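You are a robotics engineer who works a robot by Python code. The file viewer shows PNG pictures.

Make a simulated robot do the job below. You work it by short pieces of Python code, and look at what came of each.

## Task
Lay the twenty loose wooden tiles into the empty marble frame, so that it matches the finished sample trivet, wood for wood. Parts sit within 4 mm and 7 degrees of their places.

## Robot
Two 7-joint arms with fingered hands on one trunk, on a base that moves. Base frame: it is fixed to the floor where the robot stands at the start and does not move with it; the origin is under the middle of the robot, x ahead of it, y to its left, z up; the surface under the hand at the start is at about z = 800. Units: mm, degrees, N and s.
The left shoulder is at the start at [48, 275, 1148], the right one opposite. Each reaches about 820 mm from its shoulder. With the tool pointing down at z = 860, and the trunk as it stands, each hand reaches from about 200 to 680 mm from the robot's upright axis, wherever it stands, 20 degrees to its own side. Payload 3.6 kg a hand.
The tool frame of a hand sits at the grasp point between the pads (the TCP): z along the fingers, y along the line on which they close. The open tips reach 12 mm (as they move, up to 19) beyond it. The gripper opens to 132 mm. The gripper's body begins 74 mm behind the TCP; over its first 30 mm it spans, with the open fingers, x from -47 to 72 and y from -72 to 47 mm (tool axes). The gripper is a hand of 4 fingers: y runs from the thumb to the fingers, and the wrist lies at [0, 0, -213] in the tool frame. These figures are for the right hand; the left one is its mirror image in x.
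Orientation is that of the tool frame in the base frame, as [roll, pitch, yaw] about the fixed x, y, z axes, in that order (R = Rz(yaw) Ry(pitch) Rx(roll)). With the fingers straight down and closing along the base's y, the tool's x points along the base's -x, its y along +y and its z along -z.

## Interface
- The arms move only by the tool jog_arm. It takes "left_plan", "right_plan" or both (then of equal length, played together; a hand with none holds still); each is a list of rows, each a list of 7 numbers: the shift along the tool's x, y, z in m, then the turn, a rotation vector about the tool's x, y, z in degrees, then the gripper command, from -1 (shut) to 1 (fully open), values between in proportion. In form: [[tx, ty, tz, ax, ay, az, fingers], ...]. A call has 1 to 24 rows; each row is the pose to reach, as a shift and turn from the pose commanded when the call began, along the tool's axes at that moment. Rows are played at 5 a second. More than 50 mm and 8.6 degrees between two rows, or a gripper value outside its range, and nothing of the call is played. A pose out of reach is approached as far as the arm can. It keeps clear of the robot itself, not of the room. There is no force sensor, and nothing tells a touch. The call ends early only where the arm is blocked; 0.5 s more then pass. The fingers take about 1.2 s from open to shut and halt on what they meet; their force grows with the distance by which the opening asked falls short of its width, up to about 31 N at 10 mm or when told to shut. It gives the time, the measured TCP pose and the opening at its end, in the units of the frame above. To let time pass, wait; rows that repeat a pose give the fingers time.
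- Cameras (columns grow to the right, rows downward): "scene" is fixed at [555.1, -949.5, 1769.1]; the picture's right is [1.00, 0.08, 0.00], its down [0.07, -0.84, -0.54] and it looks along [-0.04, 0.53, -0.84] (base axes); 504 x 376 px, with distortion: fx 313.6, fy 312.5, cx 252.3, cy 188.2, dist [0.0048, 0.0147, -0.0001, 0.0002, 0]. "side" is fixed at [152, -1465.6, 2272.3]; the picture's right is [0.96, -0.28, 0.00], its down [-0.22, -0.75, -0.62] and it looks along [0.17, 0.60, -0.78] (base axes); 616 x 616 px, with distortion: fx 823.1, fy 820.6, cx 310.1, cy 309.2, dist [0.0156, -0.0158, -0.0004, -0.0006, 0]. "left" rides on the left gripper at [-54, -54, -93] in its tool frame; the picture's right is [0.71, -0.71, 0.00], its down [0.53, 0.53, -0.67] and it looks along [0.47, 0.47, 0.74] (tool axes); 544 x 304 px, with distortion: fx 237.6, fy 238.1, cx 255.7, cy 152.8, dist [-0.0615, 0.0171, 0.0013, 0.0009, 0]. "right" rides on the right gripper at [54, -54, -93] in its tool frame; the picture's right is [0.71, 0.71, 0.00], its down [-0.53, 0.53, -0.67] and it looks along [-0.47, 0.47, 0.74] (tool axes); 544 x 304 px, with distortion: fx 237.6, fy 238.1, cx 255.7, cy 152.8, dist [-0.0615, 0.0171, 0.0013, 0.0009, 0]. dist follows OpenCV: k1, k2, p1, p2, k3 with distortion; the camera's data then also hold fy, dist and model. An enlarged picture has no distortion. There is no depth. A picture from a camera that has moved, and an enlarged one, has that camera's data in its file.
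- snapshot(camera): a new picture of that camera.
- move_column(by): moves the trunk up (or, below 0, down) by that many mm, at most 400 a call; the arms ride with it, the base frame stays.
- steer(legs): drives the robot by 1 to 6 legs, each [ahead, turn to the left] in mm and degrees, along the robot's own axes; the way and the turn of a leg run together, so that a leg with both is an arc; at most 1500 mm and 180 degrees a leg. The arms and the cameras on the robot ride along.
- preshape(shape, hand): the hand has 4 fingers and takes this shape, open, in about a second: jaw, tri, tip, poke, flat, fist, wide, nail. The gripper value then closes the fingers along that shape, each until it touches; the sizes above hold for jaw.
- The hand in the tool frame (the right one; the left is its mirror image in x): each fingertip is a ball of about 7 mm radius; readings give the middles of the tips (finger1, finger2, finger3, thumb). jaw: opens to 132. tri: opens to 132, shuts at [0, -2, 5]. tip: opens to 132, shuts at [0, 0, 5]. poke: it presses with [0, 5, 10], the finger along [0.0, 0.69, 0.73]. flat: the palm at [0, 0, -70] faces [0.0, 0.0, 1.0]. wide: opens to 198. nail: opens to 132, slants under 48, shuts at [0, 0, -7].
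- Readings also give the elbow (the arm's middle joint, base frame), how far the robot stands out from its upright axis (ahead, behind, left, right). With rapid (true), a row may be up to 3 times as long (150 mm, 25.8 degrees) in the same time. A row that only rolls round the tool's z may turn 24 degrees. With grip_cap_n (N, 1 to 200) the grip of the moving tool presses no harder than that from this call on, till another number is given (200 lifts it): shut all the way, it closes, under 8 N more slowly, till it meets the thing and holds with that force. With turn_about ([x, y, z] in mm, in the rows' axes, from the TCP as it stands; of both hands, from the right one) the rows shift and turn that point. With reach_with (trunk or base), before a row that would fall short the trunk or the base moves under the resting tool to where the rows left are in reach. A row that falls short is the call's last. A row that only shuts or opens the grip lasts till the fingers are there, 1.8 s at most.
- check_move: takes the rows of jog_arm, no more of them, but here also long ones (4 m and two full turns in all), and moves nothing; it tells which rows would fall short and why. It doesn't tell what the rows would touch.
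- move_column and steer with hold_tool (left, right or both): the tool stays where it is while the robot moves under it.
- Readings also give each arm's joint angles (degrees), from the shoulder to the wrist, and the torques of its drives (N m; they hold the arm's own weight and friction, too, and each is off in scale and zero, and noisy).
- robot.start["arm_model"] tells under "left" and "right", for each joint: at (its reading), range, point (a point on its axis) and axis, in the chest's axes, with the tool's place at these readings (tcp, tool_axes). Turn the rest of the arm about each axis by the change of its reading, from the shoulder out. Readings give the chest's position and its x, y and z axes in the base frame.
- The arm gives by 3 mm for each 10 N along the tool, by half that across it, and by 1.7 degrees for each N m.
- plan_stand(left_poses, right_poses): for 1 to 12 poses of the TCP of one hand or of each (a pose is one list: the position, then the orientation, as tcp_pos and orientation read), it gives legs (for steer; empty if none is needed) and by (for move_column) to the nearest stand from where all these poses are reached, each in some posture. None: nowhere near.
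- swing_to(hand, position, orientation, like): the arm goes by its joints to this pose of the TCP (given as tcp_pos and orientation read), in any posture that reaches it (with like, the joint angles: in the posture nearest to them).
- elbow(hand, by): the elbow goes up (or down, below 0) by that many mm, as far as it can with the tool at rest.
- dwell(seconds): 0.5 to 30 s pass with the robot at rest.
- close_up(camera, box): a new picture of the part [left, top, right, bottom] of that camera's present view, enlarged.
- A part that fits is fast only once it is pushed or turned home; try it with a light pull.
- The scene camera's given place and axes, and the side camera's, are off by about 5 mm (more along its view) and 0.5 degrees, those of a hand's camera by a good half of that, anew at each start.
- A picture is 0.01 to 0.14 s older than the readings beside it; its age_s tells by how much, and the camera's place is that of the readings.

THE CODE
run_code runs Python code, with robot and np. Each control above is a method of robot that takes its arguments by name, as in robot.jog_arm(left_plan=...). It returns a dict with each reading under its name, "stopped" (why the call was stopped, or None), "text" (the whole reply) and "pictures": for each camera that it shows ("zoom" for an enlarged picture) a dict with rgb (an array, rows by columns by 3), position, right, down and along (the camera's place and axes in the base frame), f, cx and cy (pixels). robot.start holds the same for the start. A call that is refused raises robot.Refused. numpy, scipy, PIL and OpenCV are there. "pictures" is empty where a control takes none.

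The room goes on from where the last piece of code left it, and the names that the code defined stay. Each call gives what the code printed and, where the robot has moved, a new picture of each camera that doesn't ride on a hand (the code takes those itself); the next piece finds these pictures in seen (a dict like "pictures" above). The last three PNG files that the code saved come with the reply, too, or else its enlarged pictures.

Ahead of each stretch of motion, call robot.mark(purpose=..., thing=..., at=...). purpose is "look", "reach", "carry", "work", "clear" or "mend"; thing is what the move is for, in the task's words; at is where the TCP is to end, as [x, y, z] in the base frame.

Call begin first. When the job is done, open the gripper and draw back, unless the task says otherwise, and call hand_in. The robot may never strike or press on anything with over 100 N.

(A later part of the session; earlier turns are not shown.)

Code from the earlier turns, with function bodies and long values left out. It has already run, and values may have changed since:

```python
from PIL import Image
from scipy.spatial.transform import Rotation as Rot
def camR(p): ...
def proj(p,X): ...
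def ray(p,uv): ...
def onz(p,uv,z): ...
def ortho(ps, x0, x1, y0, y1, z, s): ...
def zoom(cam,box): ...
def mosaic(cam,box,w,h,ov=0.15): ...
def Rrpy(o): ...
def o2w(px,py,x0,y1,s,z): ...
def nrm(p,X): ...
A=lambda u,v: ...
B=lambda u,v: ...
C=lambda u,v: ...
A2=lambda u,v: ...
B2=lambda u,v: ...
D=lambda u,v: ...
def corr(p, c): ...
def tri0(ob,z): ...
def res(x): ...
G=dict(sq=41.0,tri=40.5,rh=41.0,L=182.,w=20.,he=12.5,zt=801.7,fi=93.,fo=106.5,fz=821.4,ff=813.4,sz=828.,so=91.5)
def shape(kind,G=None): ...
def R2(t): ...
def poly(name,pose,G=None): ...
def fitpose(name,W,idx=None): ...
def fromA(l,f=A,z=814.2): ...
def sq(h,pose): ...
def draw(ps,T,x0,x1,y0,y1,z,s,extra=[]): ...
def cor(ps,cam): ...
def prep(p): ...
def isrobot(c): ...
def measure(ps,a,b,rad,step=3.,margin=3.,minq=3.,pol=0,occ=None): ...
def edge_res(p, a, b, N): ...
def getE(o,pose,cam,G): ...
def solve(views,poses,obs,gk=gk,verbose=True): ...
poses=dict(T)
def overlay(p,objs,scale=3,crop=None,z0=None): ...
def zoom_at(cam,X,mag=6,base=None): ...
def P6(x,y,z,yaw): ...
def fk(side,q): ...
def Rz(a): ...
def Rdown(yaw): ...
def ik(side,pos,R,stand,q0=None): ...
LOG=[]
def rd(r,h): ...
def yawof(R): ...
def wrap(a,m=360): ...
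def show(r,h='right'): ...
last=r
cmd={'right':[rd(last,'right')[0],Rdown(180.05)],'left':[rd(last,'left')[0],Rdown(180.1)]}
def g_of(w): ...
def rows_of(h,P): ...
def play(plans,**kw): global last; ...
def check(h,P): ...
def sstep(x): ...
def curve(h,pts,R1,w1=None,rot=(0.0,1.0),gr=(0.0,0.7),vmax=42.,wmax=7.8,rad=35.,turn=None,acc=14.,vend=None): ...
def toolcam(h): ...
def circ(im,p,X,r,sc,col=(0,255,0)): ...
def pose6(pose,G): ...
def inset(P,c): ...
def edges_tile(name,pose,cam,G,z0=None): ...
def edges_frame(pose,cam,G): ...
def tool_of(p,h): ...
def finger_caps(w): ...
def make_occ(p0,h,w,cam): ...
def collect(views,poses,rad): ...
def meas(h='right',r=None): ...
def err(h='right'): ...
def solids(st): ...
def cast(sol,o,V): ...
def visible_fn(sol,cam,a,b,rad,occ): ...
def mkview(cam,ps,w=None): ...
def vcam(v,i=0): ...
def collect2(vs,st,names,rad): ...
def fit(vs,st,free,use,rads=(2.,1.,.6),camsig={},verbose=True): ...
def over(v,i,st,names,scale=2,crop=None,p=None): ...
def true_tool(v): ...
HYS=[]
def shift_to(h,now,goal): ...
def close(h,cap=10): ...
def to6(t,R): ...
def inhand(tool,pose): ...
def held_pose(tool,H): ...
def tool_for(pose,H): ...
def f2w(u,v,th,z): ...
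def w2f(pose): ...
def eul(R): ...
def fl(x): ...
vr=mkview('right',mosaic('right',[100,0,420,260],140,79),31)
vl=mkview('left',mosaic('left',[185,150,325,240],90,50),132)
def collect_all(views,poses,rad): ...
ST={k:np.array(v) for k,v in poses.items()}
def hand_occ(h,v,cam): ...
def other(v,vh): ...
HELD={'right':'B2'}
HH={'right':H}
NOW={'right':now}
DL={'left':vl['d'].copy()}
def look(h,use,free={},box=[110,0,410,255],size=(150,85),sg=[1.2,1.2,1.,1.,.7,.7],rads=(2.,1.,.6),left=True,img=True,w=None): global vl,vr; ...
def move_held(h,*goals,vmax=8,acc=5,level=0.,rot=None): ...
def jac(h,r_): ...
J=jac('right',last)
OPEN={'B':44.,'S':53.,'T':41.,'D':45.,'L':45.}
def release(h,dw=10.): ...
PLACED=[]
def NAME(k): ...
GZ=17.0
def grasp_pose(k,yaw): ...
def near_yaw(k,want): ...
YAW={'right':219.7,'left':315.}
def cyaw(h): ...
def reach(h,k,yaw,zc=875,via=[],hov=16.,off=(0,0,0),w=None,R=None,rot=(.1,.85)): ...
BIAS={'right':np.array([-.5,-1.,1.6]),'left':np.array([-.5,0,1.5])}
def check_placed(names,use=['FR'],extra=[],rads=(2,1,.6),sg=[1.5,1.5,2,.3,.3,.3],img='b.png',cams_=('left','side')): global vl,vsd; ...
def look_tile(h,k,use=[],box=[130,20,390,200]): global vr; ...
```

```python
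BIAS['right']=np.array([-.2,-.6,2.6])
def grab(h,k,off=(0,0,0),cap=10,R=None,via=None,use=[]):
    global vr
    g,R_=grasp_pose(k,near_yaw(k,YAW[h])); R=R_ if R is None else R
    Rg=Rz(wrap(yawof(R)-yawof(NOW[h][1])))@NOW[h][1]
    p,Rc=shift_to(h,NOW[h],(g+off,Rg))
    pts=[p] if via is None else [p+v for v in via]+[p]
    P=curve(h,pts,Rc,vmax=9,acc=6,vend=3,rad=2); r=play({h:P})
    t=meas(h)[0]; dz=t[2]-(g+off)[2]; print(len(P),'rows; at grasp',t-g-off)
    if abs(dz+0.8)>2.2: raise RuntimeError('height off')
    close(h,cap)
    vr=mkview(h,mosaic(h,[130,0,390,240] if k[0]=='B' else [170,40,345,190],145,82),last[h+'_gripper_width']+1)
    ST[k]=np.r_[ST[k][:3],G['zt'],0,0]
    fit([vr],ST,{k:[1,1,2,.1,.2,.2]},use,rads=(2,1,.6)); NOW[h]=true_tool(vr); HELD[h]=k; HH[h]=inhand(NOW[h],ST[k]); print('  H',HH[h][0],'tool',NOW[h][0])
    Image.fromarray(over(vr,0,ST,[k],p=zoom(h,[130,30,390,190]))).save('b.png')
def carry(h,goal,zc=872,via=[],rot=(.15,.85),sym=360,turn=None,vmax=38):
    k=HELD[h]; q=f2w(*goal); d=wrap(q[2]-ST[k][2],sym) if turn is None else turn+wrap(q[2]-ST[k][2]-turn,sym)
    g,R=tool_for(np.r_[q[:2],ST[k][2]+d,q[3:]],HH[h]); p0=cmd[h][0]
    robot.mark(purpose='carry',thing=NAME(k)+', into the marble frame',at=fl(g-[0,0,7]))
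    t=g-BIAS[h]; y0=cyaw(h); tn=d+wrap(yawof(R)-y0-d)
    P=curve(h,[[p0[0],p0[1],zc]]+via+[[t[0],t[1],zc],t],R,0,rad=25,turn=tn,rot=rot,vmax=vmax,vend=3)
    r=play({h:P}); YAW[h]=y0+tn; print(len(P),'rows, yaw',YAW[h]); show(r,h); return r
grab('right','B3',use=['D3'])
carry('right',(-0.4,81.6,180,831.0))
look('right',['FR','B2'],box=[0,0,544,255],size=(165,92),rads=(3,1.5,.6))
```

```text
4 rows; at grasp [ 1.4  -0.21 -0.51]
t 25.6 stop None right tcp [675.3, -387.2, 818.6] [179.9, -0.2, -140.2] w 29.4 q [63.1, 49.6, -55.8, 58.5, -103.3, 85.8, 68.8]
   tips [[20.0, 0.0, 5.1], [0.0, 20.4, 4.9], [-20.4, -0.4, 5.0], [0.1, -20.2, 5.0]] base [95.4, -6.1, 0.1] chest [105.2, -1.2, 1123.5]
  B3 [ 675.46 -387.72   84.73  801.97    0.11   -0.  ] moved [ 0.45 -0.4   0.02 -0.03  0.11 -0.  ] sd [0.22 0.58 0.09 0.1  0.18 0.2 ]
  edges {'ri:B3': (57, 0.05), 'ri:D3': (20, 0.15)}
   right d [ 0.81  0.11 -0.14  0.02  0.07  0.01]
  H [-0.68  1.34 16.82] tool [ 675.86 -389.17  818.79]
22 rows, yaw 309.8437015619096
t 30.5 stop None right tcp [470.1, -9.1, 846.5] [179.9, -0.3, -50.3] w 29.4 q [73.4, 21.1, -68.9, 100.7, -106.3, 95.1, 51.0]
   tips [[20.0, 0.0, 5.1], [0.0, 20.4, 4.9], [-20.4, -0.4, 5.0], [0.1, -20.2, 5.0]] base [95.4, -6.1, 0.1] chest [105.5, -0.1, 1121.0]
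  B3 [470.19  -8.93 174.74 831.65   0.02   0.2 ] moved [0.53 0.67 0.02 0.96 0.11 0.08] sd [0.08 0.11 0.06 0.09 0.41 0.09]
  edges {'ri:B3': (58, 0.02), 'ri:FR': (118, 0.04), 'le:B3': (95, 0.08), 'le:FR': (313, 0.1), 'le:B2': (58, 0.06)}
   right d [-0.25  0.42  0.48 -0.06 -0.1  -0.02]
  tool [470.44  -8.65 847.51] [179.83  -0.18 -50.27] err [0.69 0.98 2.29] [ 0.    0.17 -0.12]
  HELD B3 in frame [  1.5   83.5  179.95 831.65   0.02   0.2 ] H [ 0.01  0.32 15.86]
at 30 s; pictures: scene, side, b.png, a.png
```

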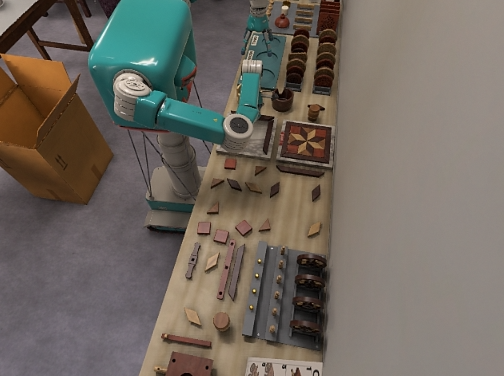

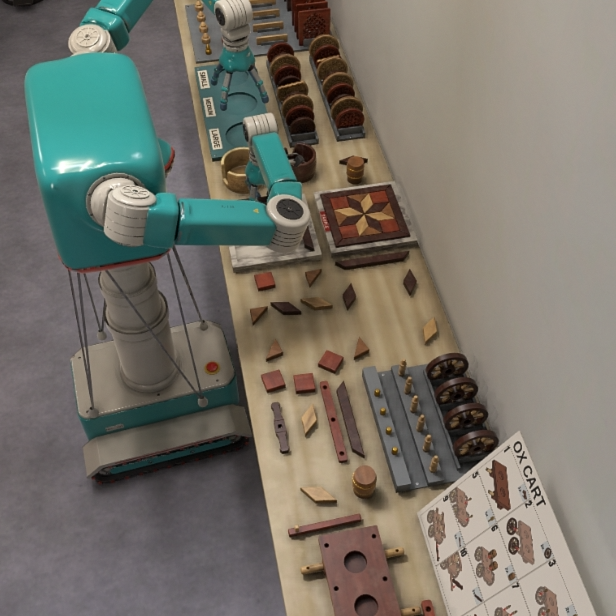

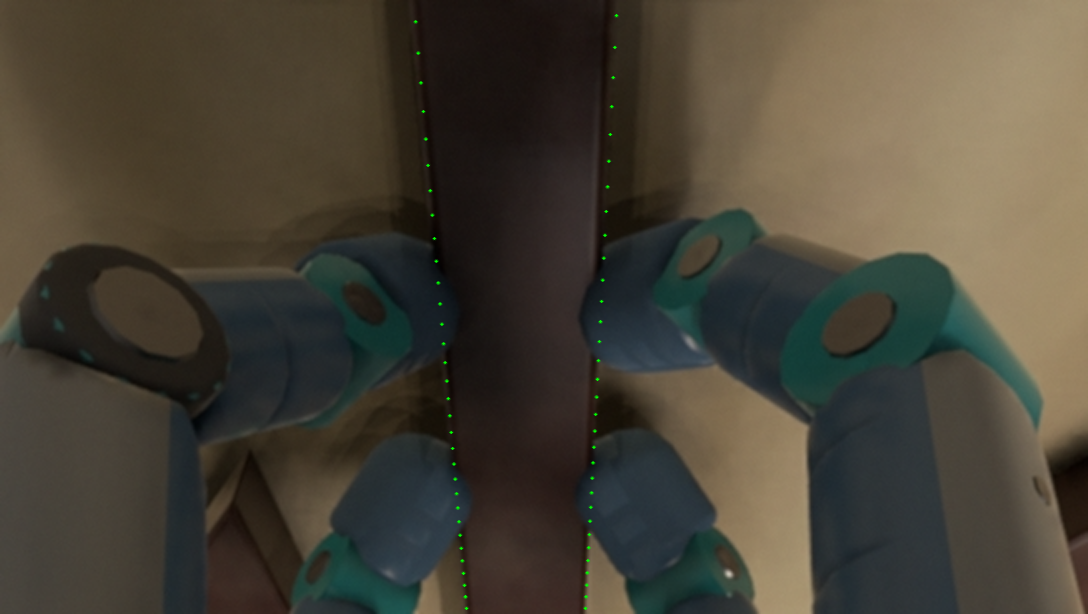

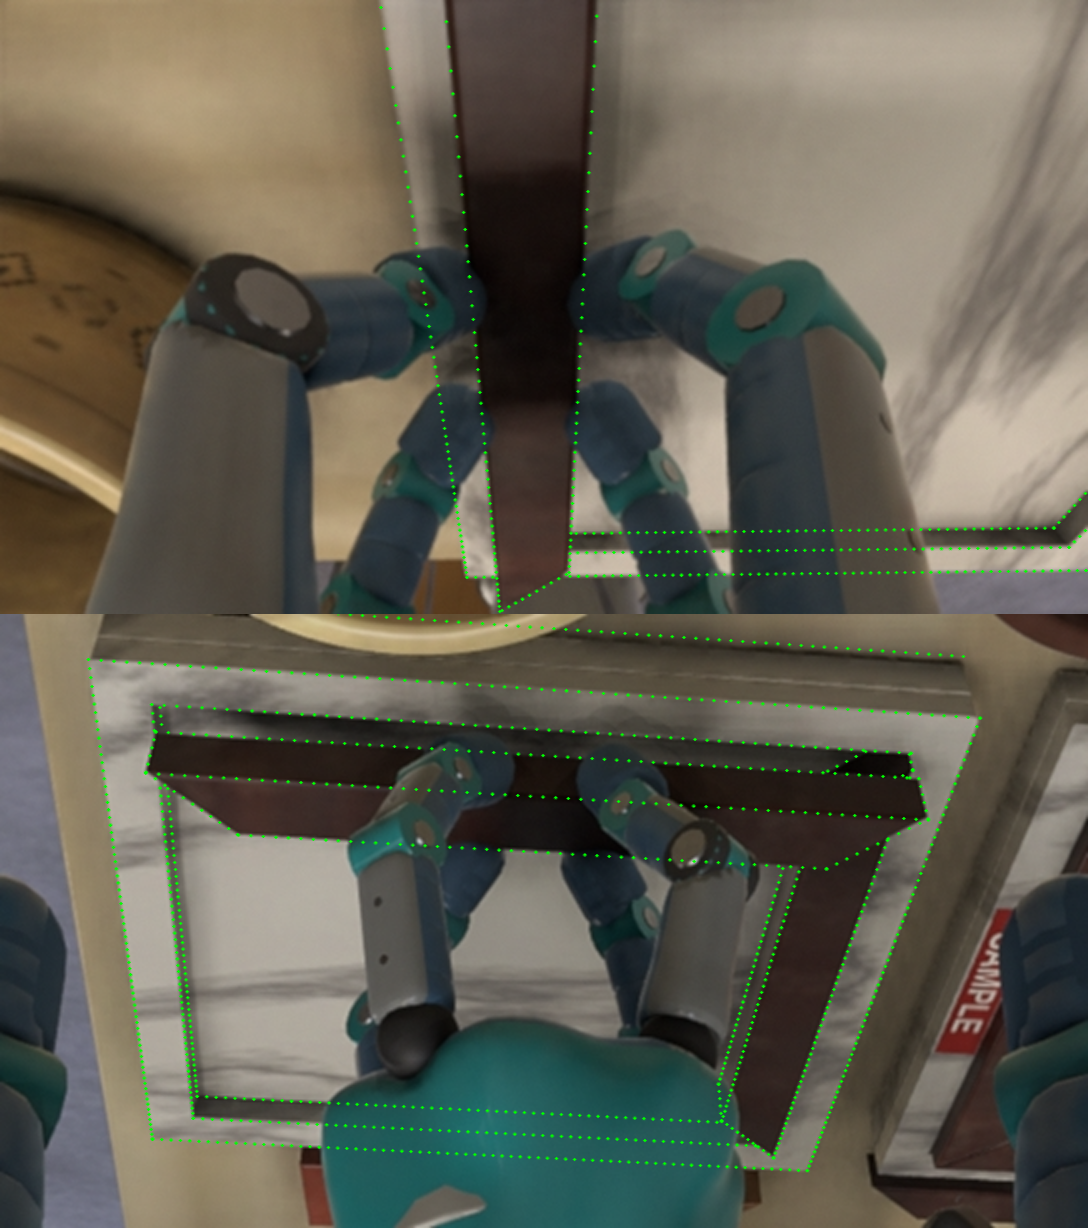

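```python
def force(h,r0,r1):
    J=jac(h,r1)[:3]*0.0573; d=np.array(r1[h+'_joint torques'])-np.array(r0[h+'_joint torques']); w=np.array([1,1,1,1.5,5,5,0])
    return np.linalg.lstsq(J.T*w[:,None],d*w,rcond=None)[0]
r0=last
r=move_held('right',(-0.2,81.7,180,829.5),(-0.2,81.7,180,824.0),vmax=2.5,acc=3); print('F',force('right',r0,last))
look('right',['FR','B2'],box=[0,0,544,255],size=(165,92))
```

```text
4 rows; torques [14.37, 2.71, 3.98, 1.12, -0.37, 0.23, -0.02] tips [[19.5, -0.1, 3.8], [0.0, 20.4, 4.9], [-20.4, -0.4, 5.0], [-0.3, -20.1, 4.8]]
F [ 1.85 -0.9  -2.66]
  B3 [468.37 -12.   175.13 825.18  -0.35  -1.92] moved [-1.01  1.19  0.16  0.91 -0.34 -1.85] sd [0.09 0.11 0.07 0.09 0.41 0.09]
  edges {'ri:B3': (44, 0.03), 'ri:FR': (117, 0.04), 'le:B3': (95, 0.08), 'le:FR': (301, 0.1), 'le:B2': (81, 0.19)}
   right d [-0.85  1.21  0.08 -0.13 -0.12  0.05]
  tool [468.49 -11.72 841.04] [179.97  -0.25 -50.15] err [ 0.6  -0.45  3.47] [ 0.04  0.02 -0.04]
  HELD B3 in frame [  -0.04   80.27 -179.66  825.18   -0.35   -1.92] H [ 0.07  0.26 15.86]
at 32 s; pictures: scene, side, a.png
```

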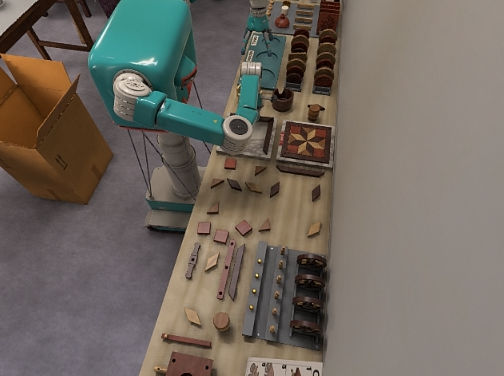

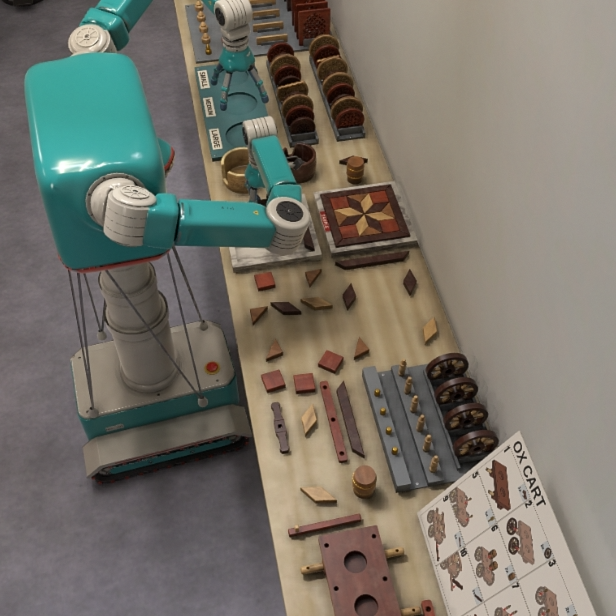

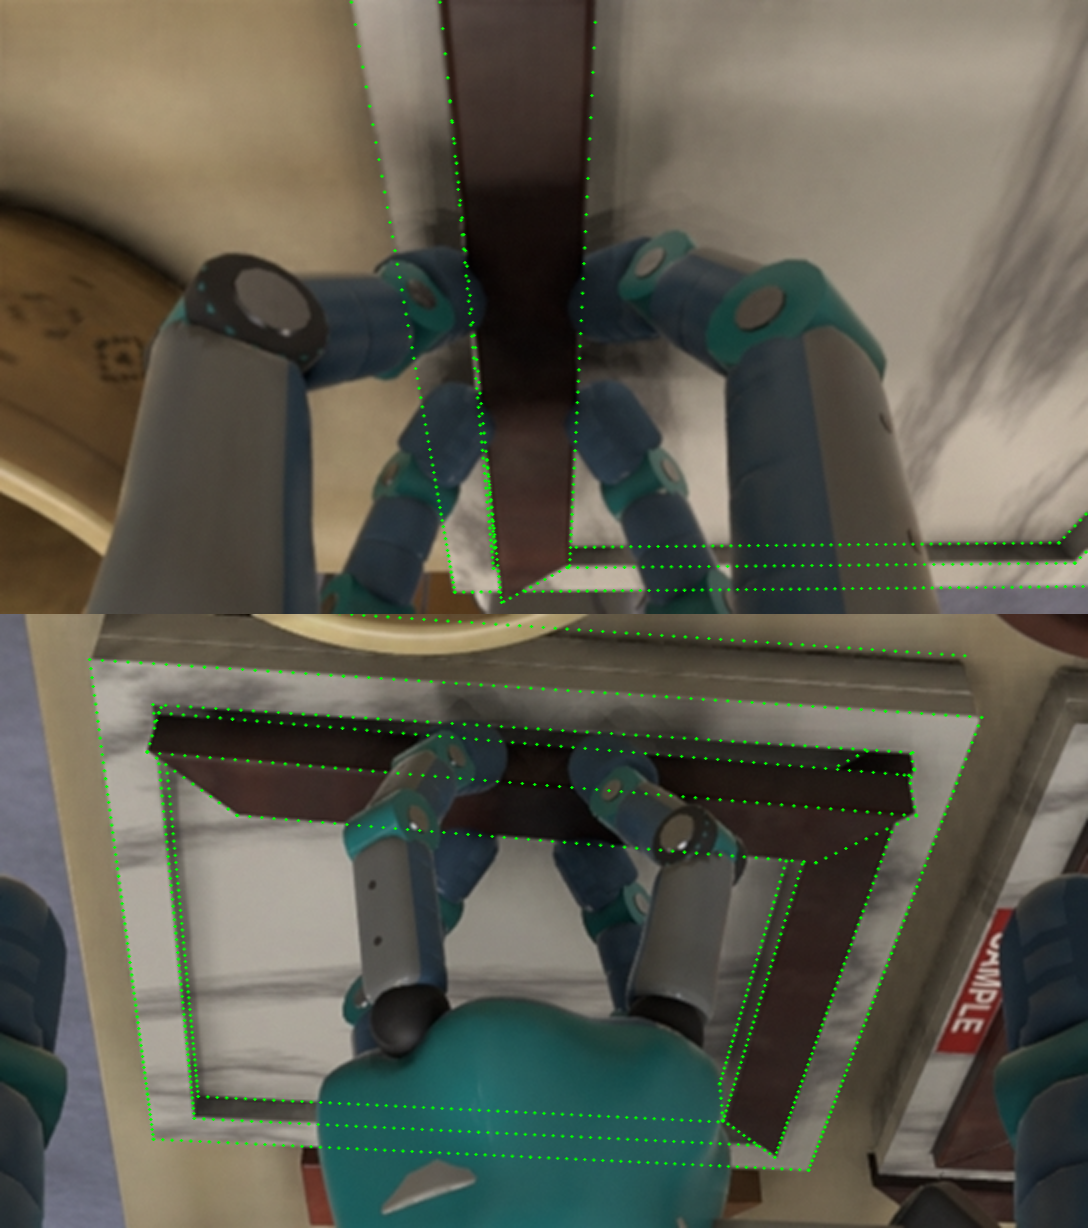

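```python
prev=None
for h_,cp,cR,tp,tR,q,tau in HYS:
    fake={h_+'_joint angles':q,'chest axes':last['chest axes']}; J=jac(h_,fake)
    e=np.r_[tp-cp-[0,0,2.7],Rot.from_matrix(tR@cR.T).as_rotvec(degrees=True)]
    d=np.r_[cp-prev[0],Rot.from_matrix(cR@prev[1].T).as_rotvec(degrees=True)] if prev else np.zeros(6)
    print('e',e,'\n   eq',np.linalg.pinv(J)@e,'\n   dq',np.linalg.pinv(J)@d,' read',np.array(q)-prev[2] if prev else '', '\n   tau',tau); prev=(cp,cR,np.array(q))
for r_ in LOG[-6:]: print(r_['t'],r_['chest position'],r_['chest axes'],r_['left_tcp_pos'],r_['left_joint angles'])
```

```text
e [ 0.62 -1.74  0.4  -0.05 -0.03 -0.32] 
   eq [-0.04  0.23  0.09  0.07  0.02  0.05  0.15] 
   dq [0. 0. 0. 0. 0. 0. 0.]  read  
   tau [16.0, 1.94, 4.09, 1.92, 0.0, -0.02, -0.05]
e [-0.35 -0.05  0.27 -0.03 -0.09 -0.32] 
   eq [-0.02  0.03  0.02  0.18 -0.09  0.06  0.44] 
   dq [-0.32 -0.22 -0.34 -0.55 -0.45 -0.53 -0.39]  read [-0.3 -0.3 -0.4 -0.3 -0.5 -0.5 -0.1] 
   tau [16.01, 2.07, 3.9, 1.91, -0.11, -0.01, -0.02]
e [-0.89  0.76  0.4   0.05 -0.   -0.18] 
   eq [-0.01 -0.05  0.04  0.18  0.    0.06  0.38] 
   dq [ 0.01 -0.01 -0.02 -0.42 -0.03 -0.15 -0.38]  read [ 0.1  0.   0.  -0.5  0.  -0.1 -0.4] 
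   tau [15.22, 3.05, 3.69, 0.63, -0.85, -0.28, -0.04]
e [ 0.69  0.98 -0.41  0.    0.17 -0.12] 
   eq [ 0.02 -0.2   0.02 -0.45  0.1  -0.04 -0.13] 
   dq [ 10.38 -12.03  -8.81   1.82   4.47  -4.24 -70.1 ]  read [  7.7 -10.5  -7.6   5.7   2.7  -0.6 -69.3] 
   tau [15.27, 1.91, 4.32, 1.98, 0.02, 0.02, -0.03]
e [ 0.6  -0.45  0.77  0.04  0.02 -0.04] 
   eq [ 0.03  0.11  0.11  0.    0.1   0.02 -0.07] 
   dq [-0.77  0.11 -0.68  0.25 -0.81 -0.6   0.01]  read [-0.7  0.4 -0.6  0.6 -0.8 -0.5  0. ] 
   tau [14.37, 2.71, 3.98, 1.12, -0.37, 0.23, -0.02]
19.7 [105.6, -0.2, 1122.6] [[0.9993, 0.0001, -0.0385], [-0.0001, 1.0, -0.0001], [0.0385, 0.0001, 0.9993]] [470.3, 214.3, 1011.7] [100.5, 69.3, -80.7, 122.7, -71.8, 84.1, 118.2]
23.1 [105.1, -1.2, 1123.5] [[0.9992, 0.0001, -0.0389], [-0.0001, 1.0, 0.0], [0.0389, 0.0, 0.9992]] [470.3, 214.4, 1012.0] [100.5, 69.3, -80.7, 122.7, -71.8, 84.1, 118.2]
24.2 [105.2, -1.2, 1123.5] [[0.9992, 0.0001, -0.039], [-0.0001, 1.0, 0.0], [0.039, 0.0, 0.9992]] [470.4, 214.4, 1011.9] [100.5, 69.3, -80.7, 122.7, -71.8, 84.1, 118.2]
25.6 [105.2, -1.2, 1123.5] [[0.9992, 0.0001, -0.039], [-0.0001, 1.0, 0.0], [0.039, 0.0, 0.9992]] [470.4, 214.4, 1012.0] [100.5, 69.3, -80.7, 122.7, -71.8, 84.1, 118.2]
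30.5 [105.5, -0.1, 1121.0] [[0.9992, 0.0001, -0.0396], [-0.0001, 1.0, -0.0001], [0.0396, 0.0001, 0.9992]] [470.3, 214.5, 1012.0] [100.7, 69.4, -80.6, 122.6, -71.5, 84.3, 118.1]
31.8 [105.1, 0.0, 1121.0] [[0.9992, 0.0001, -0.0393], [-0.0001, 1.0, -0.0001], [0.0393, 0.0001, 0.9992]] [470.0, 214.5, 1012.0] [100.7, 69.4, -80.6, 122.6, -71.5, 84.2, 118.1]
at 32 s; pictures: none, as the robot has not moved
```

```python
MEAN={'right':np.array([.3,-.3,2.95]),'left':np.array([0,0,1.5])}; RHO=np.array([.2,.0,.6])
def shift_to(h,now,goal):
    e=RHO*(now[0]-cmd[h][0])+(1-RHO)*MEAN[h]
    return goal[0]-e,goal[1]@now[1].T@cmd[h][1]
r=move_held('right',(-0.3,82.1,180,825.3),vmax=.9,acc=1.5); print('F',force('right',r0,last))
look('right',['FR'],free={'B2':[.5,.5,.3,0,0,0]},box=[0,0,544,255],size=(165,92),sg=[1.2,1.2,1,1,.7,1.5],rads=(3,1.5,.6)); print(w2f(ST['B2']))
```

```text
2 rows; torques [14.93, 1.35, 4.43, 1.7, 0.08, -0.04, -0.05] tips [[19.6, 0.4, 3.8], [0.0, 20.4, 4.9], [-20.4, -0.4, 5.0], [-0.3, -20.1, 4.8]]
F [-0.21  0.38 -0.74]
  B2 [543.52 -98.75  84.78 814.5   -0.    -0.22] moved [ 0.45 -0.09  0.19  0.   -0.   -0.  ] sd [0.06 0.36 0.06 0.   0.   0.  ]
  B3 [468.68  -9.59 174.78 824.57  -0.54  -0.46] moved [-1.4  -0.68 -0.3   1.42  0.05  1.42] sd [0.09 0.11 0.06 0.09 0.41 0.09]
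  edges {'ri:B3': (58, 0.03), 'ri:FR': (122, 0.04), 'le:B2': (77, 0.06), 'le:B3': (93, 0.1), 'le:FR': (285, 0.08)}
   right d [ 0.9   1.44  0.06 -0.12 -0.08 -0.04]
  tool [468.84  -9.15 840.1 ] [179.76  -0.26 -50.23] err [0.8  0.42 2.2 ] [-0.11  0.17  0.22]
  HELD B3 in frame [  0.06  82.7  179.99 824.57  -0.54  -0.46] H [ 0.17  0.33 15.53]
[ 82.68   0.7   90.   814.5   -0.    -0.22]
at 33 s; pictures: scene, side, a.png
```

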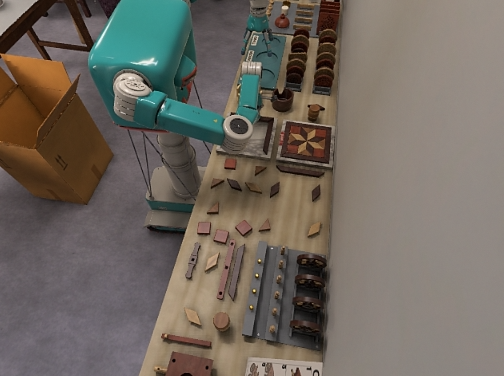

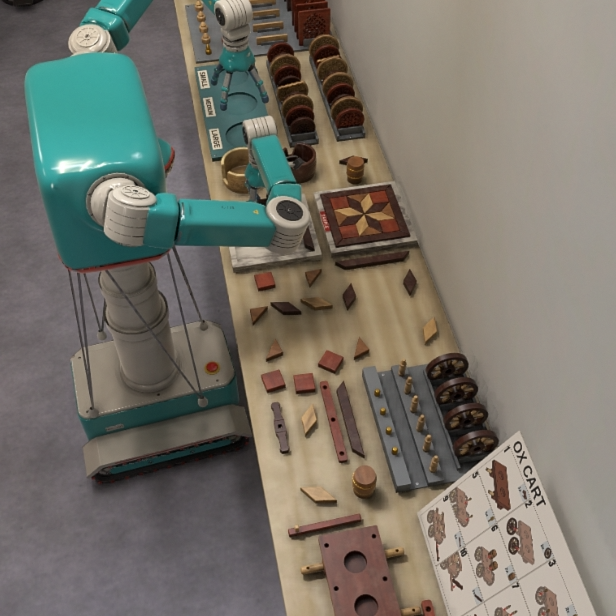

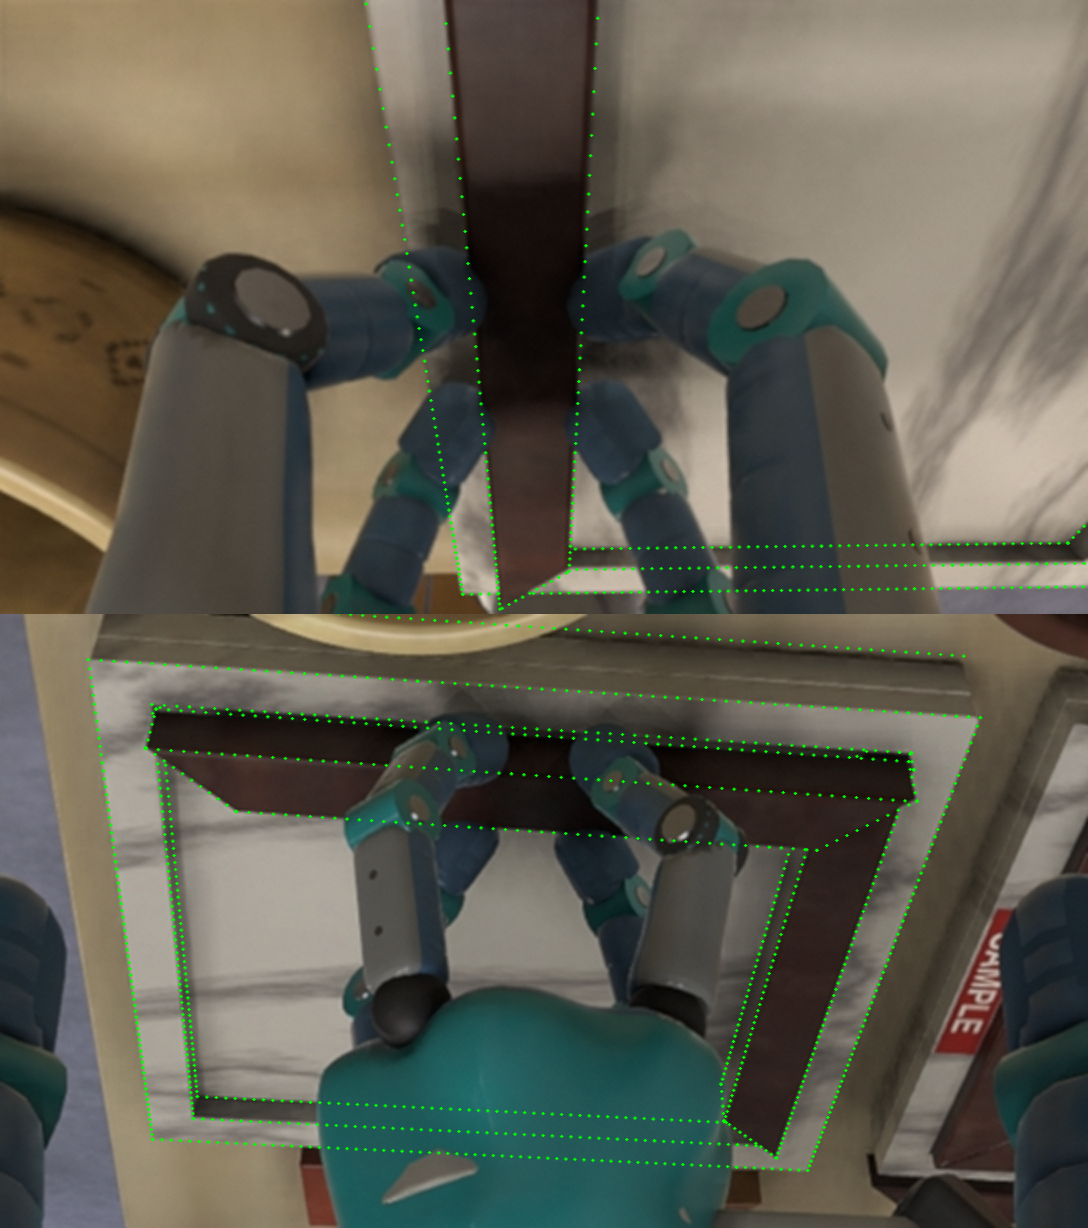

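```python
r=move_held('right',(-0.2,82.0,180,823.6),(-0.2,82.0,180,820.2),(-0.2,83.1,180,818.7),vmax=1.6,acc=2); print('F',force('right',r0,last))
look('right',['FR','B2'],box=[0,0,544,255],size=(165,92),sg=[1.2,1.2,1,1,.7,1.5],rads=(3,1.5,.6))
```

```text
5 rows; torques [14.91, 0.92, 4.22, 2.17, 0.09, -0.56, -0.03] tips [[20.2, -0.1, 5.5], [0.0, 20.4, 4.9], [-20.4, -0.4, 5.0], [-0.3, -20.1, 4.8]]
F [-0.33  2.66 -1.73]
  B3 [468.81  -9.55 174.75 818.41  -0.54  -0.2 ] moved [-1.59  1.15 -0.06  0.3   0.2   0.27] sd [0.13 0.11 0.06 0.09 0.4  0.1 ]
  edges {'ri:B3': (57, 0.02), 'ri:FR': (117, 0.04), 'le:B3': (55, 0.05), 'le:FR': (286, 0.09), 'le:B2': (79, 0.07)}
   right d [-0.64  1.28  0.64 -0.12 -0.2  -0.12]
  tool [469.09  -9.   834.16] [179.73  -0.18 -50.26] err [ 0.87 -0.57  2.43] [-0.07  0.25  0.18]
  HELD B3 in frame [  0.18  82.75 179.96 818.41  -0.54  -0.2 ] H [ 0.2   0.49 15.75]
at 34 s; pictures: scene, side, a.png
```

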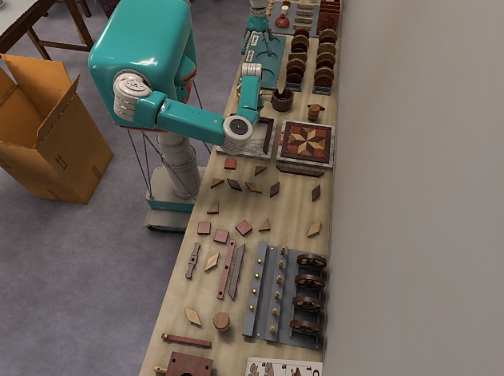

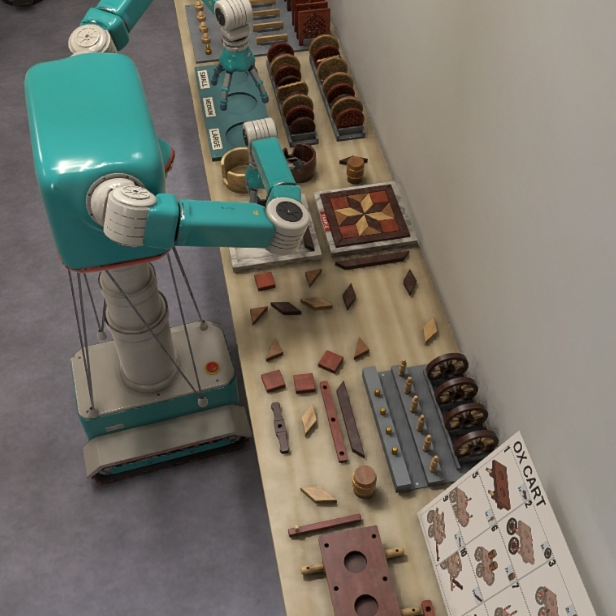

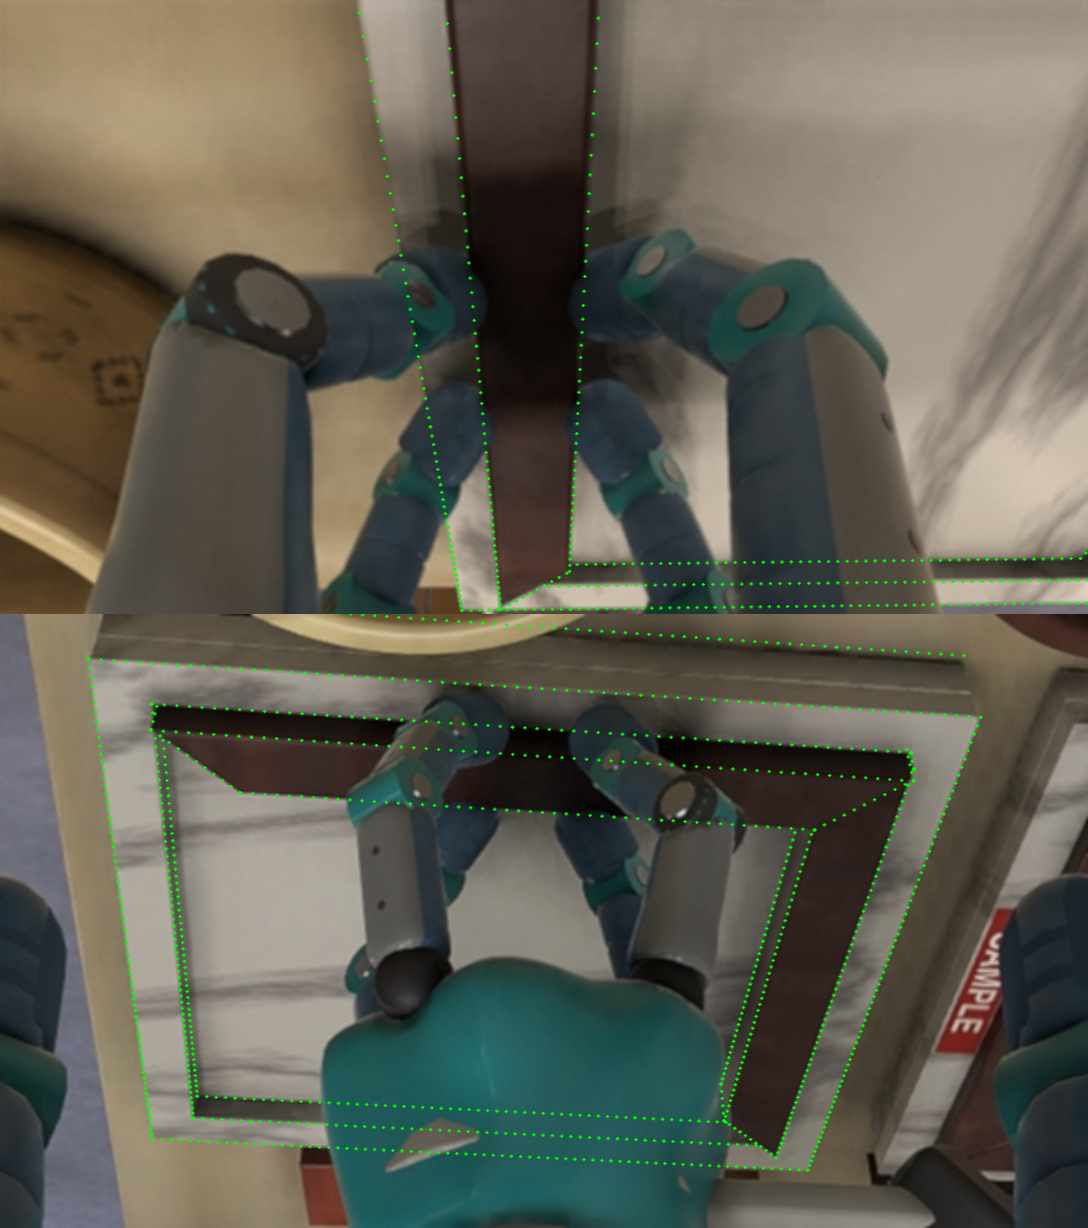

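```python
release('right')
reach('right','B1',near_yaw('B1',220),w=43,off=np.r_[R2(-5.2)@[0,-.5],0])
look_tile('right','B1',[],box=[0,60,544,200])
check_placed(['B2','B3'],cams_=('left',),sg=[1,1,.6,.2,.2,.2])
```

```text
18 rows
t 39.7 stop None right tcp [674.7, -252.3, 835.4] [179.6, -0.2, -140.4] w 42.6 q [67.5, 39.0, -56.2, 65.0, -106.7, 90.5, 85.8]
   tips [[28.0, -1.1, 5.5], [-0.2, 27.4, 4.9], [-28.5, -0.5, 5.1], [0.7, -28.0, 4.9]] base [95.4, -6.1, 0.1] chest [105.3, -0.7, 1122.8]
  B1 [ 673.39 -251.89  174.53] moved [-0.1  -1.06 -0.17] sd [0.6  0.43 0.19]
  edges {'ri:B1': (33, 0.03)}
   right d [ 0.    0.75  0.06 -0.06  0.   -0.  ]
  tool [ 674.74 -253.12  834.69] [ 179.53   -0.01 -140.52] err [ 1.09 -2.39  2.29]
  B2 [543.6  -98.8   84.81 814.51  -0.03  -0.3 ] moved [ 0.08 -0.05  0.02  0.01 -0.02 -0.08] sd [0.08 0.33 0.05 0.19 0.1  0.19]
  B3 [467.77  -9.77 174.75 814.53   0.11   0.01] moved [-1.04 -0.22  0.    0.02  0.11  0.01] sd [0.14 0.21 0.21 0.18 0.18 0.18]
  edges {'le:B2': (129, 0.05), 'le:B3': (91, 0.05), 'le:FR': (425, 0.08)}
  PLACED B2 [ 82.76   0.66  90.02 814.51  -0.03  -0.3 ]
  PLACED B3 [ -0.84  82.43 179.96 814.53   0.11   0.01]
at 40 s; pictures: scene, side, a.png, b.png
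```

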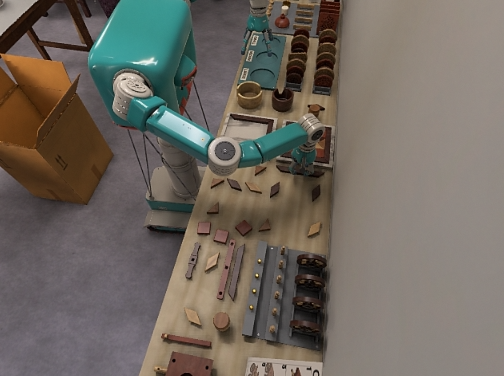

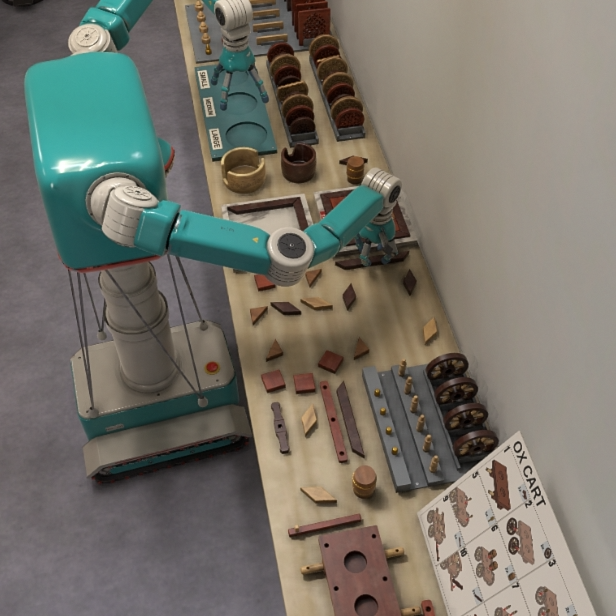

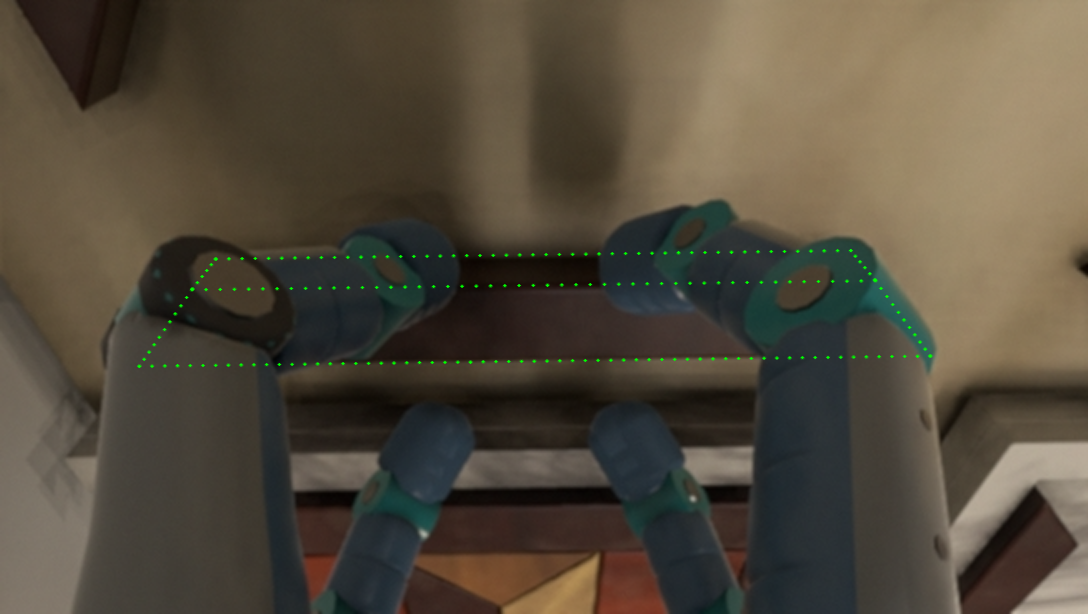

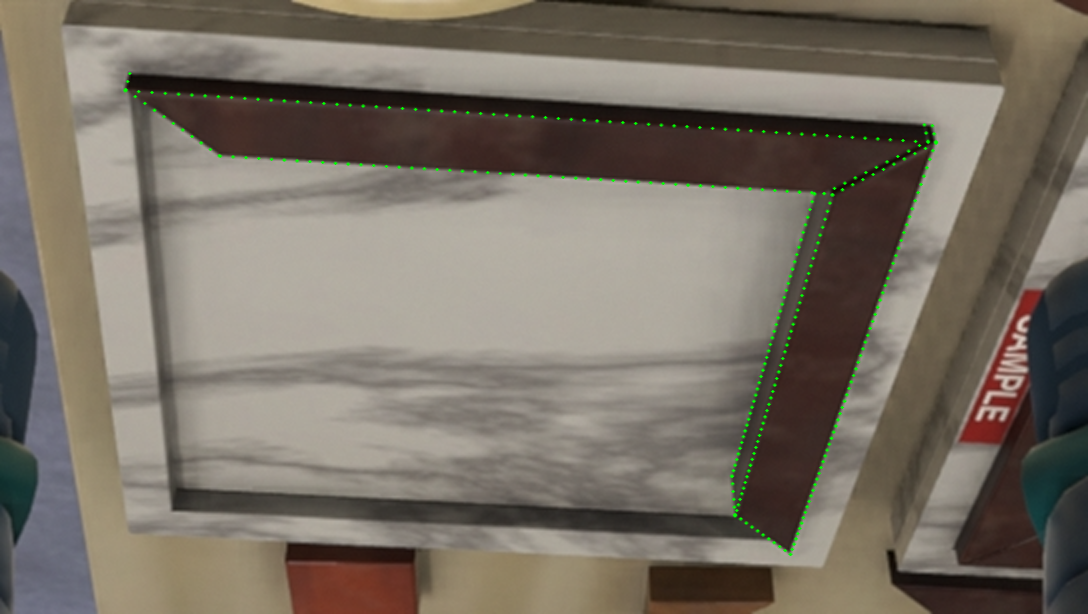

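```python
ST['B1']=np.array(poses['B1'])+[0,-.3,0]
MEAN['right']=np.array([.6,-.5,2.6]); BIAS['right']=MEAN['right'].copy()
grab('right','B1',off=np.r_[R2(-5.2)@[0,-2.],0])
HH['right']=(np.array([HH['right'][0][0],HH['right'][0][1],HH['right'][0][2]]),HH['right'][1])
carry('right',(-83.2,-1.6,270,831.0))
look('right',['FR','B2','B3'],box=[0,0,544,255],size=(165,92),rads=(3,1.5,.6))
```

```text
4 rows; at grasp [-0.25  0.4  -0.69]
t 42.1 stop None right tcp [673.6, -252.6, 818.2] [179.6, -0.2, -140.4] w 29.0 q [66.3, 38.3, -56.8, 64.3, -107.4, 88.9, 85.5]
   tips [[20.0, -0.2, 5.1], [0.3, 19.7, 5.6], [-19.8, -0.5, 4.7], [0.2, -20.3, 5.2]] base [95.4, -6.1, 0.1] chest [105.4, -0.7, 1122.8]
  B1 [ 673.48 -251.27  174.76  802.      0.01   -0.  ] moved [-0.01 -0.14  0.05 -0.    0.01 -0.  ] sd [1.   0.55 0.3  0.1  0.2  0.2 ]
  edges {'ri:B1': (18, 0.02)}
   right d [ 0.    0.03  0.01 -0.    0.    0.  ]
  H [-1.51  0.18 17.49] tool [ 672.55 -252.45  819.49]
20 rows, yaw 309.68203140898186
t 46.6 stop None right tcp [379.5, -86.7, 846.6] [179.4, 0.0, -50.4] w 28.9 q [67.2, 33.5, -71.0, 128.5, -106.9, 96.9, 65.4]
   tips [[19.9, 0.0, 4.2], [0.3, 19.7, 5.6], [-19.8, -0.5, 4.7], [-0.3, -19.2, 5.8]] base [95.4, -6.1, 0.1] chest [106.5, 1.2, 1123.1]
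  B1 [378.48 -85.92 -95.13 830.62   0.08   0.51] moved [ 0.22 -0.84  0.12  1.18 -0.04  0.33] sd [0.21 0.6  0.05 0.43 0.12 0.49]
  edges {'ri:B1': (19, 0.03), 'ri:FR': (69, 0.03), 'ri:B3': (36, 0.09), 'le:B1': (78, 0.04), 'le:FR': (287, 0.09), 'le:B2': (129, 0.05), 'le:B3': (90, 0.05)}
   right d [-0.19  0.44 -0.65 -0.05 -0.06 -0.02]
  tool [379.56 -85.74 847.77] [179.52   0.15 -50.38] err [0.86 0.67 1.88] [ 0.19  0.23 -0.06]
  HELD B1 in frame [-82.84  -1.51 -89.92 830.62   0.08   0.51] H [-0.5   0.8  17.16]
at 47 s; pictures: scene, side, b.png, a.png
```

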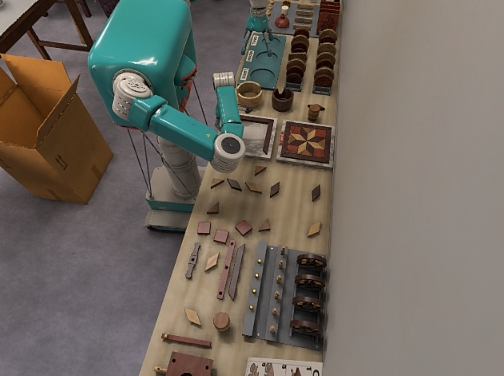

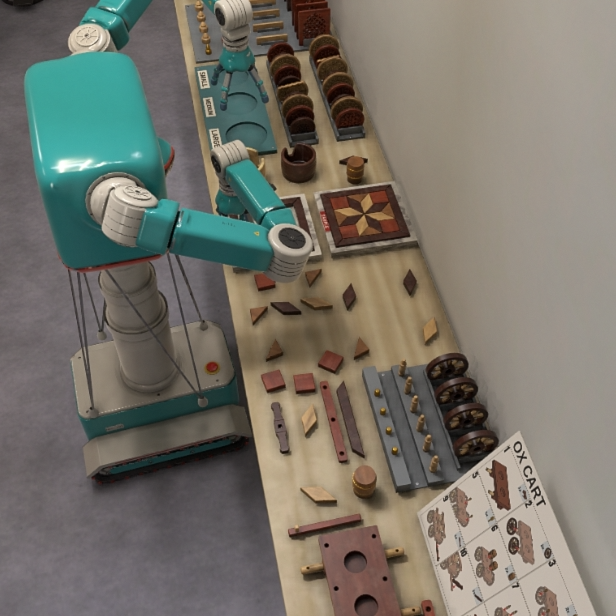

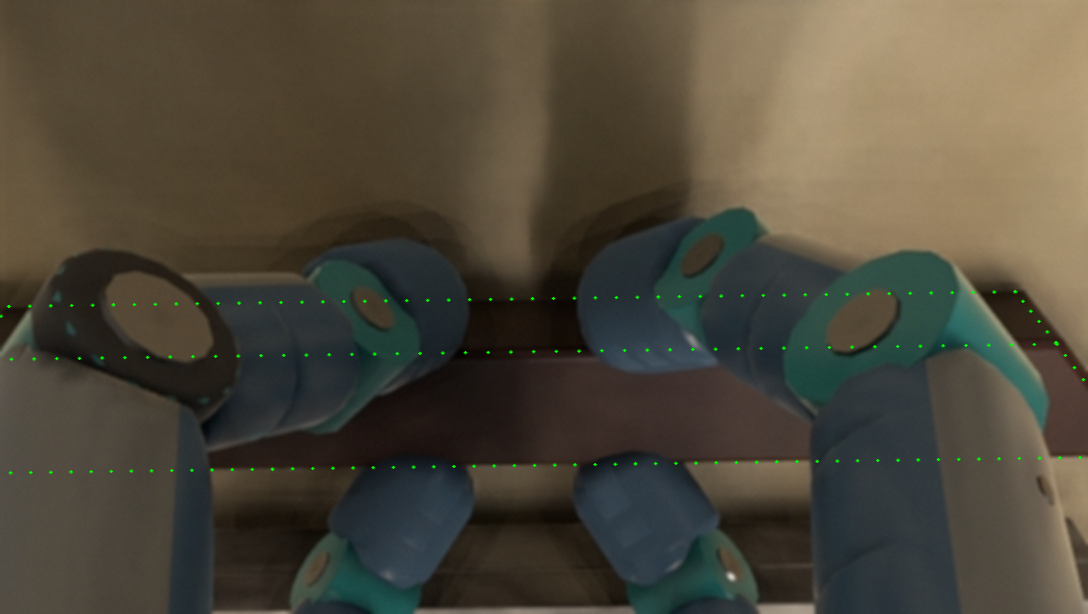

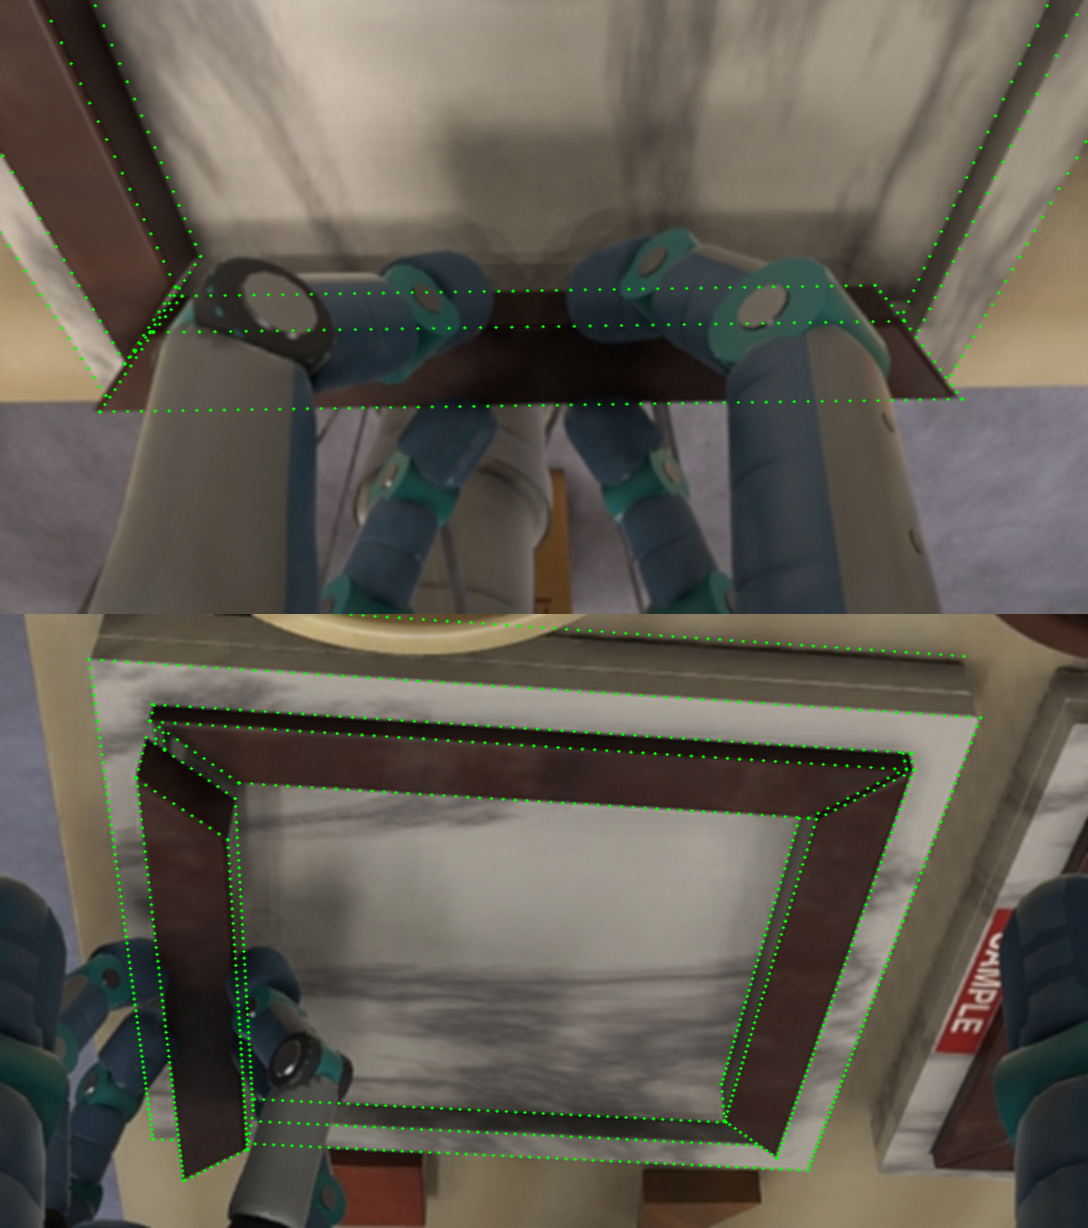

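```python
def finger_caps(w):
    r=w/2+7; f=(r-28.7)/(73-28.7); pip=np.array([48.3+8.3*f,-36-4.4*f]); dip=np.array([40+26.4*f,-10.2-5.2*f]); C=[]
    if r<28.7: pip=np.array([48.3+(r-28.7)*.42,-36.]); dip=np.array([40+(r-28.7)*.8,-10.])
    for d in([1,0],[0,1],[-1,0],[0,-1]):
        X=lambda q:np.array([d[0]*q[0],d[1]*q[0],q[1]])
        C+=[(X([36,-85]),X(pip),10.6),(X(pip),X(dip),10.),(X(dip),X([r,5]),9.)]
    return C
look('right',['FR','B2','B3'],box=[0,0,544,255],size=(165,92),img=False)
r0=last
r=move_held('right',(-82.6,-.9,270,828.5),(-82.2,-.4,270,824.2),vmax=2.2,acc=2); print('F',force('right',r0,last))
look('right',['FR','B2','B3'],box=[0,0,544,255],size=(165,92))
```

```text
B1 [378.72 -85.03 -95.16 831.23   0.2    0.57] moved [ 0.28  1.22 -0.06  1.46  0.17  0.1 ] sd [0.12 0.16 0.04 0.13 0.09 0.48]
  edges {'ri:B1': (29, 0.04), 'ri:FR': (74, 0.03), 'ri:B3': (41, 0.09), 'le:B1': (81, 0.04), 'le:FR': (287, 0.09), 'le:B2': (129, 0.05), 'le:B3': (90, 0.05)}
   right d [-0.12  0.67 -0.43 -0.07 -0.06 -0.05]
  tool [379.21 -85.77 847.78] [179.53   0.18 -50.35] err [0.51 0.64 1.89] [ 0.21  0.24 -0.04]
  HELD B1 in frame [-82.69  -0.6  -89.95 831.23   0.2    0.57] H [-0.83 -0.23 16.55]
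4 rows; torques [13.12, 1.7, 3.87, 1.89, -0.14, -0.11, -0.02] tips [[19.9, 0.0, 4.2], [0.3, 19.7, 5.6], [-19.8, -0.5, 4.7], [-0.3, -19.2, 5.8]]
F [0.54 0.4  0.68]
  B1 [379.48 -84.26 -96.21 824.12   0.9    0.75] moved [-0.6  -1.31 -1.18  1.21  0.92  0.12] sd [0.14 0.2  0.06 0.15 0.13 0.53]
  edges {'ri:B1': (33, 0.13), 'ri:FR': (89, 0.04), 'ri:B3': (41, 0.12), 'le:B1': (57, 0.13), 'le:FR': (283, 0.08), 'le:B2': (129, 0.05), 'le:B3': (88, 0.05)}
   right d [ 0.09  0.88 -0.35 -0.1  -0.09  0.03]
  tool [380.03 -83.48 840.44] [179.3    0.15 -50.31] err [0.9  1.63 1.86] [0.05 0.39 0.06]
  HELD B1 in frame [-82.     0.23 -91.   824.12   0.9    0.75] H [ 0.29  0.72 16.34]
at 48 s; pictures: scene, side, a.png
```

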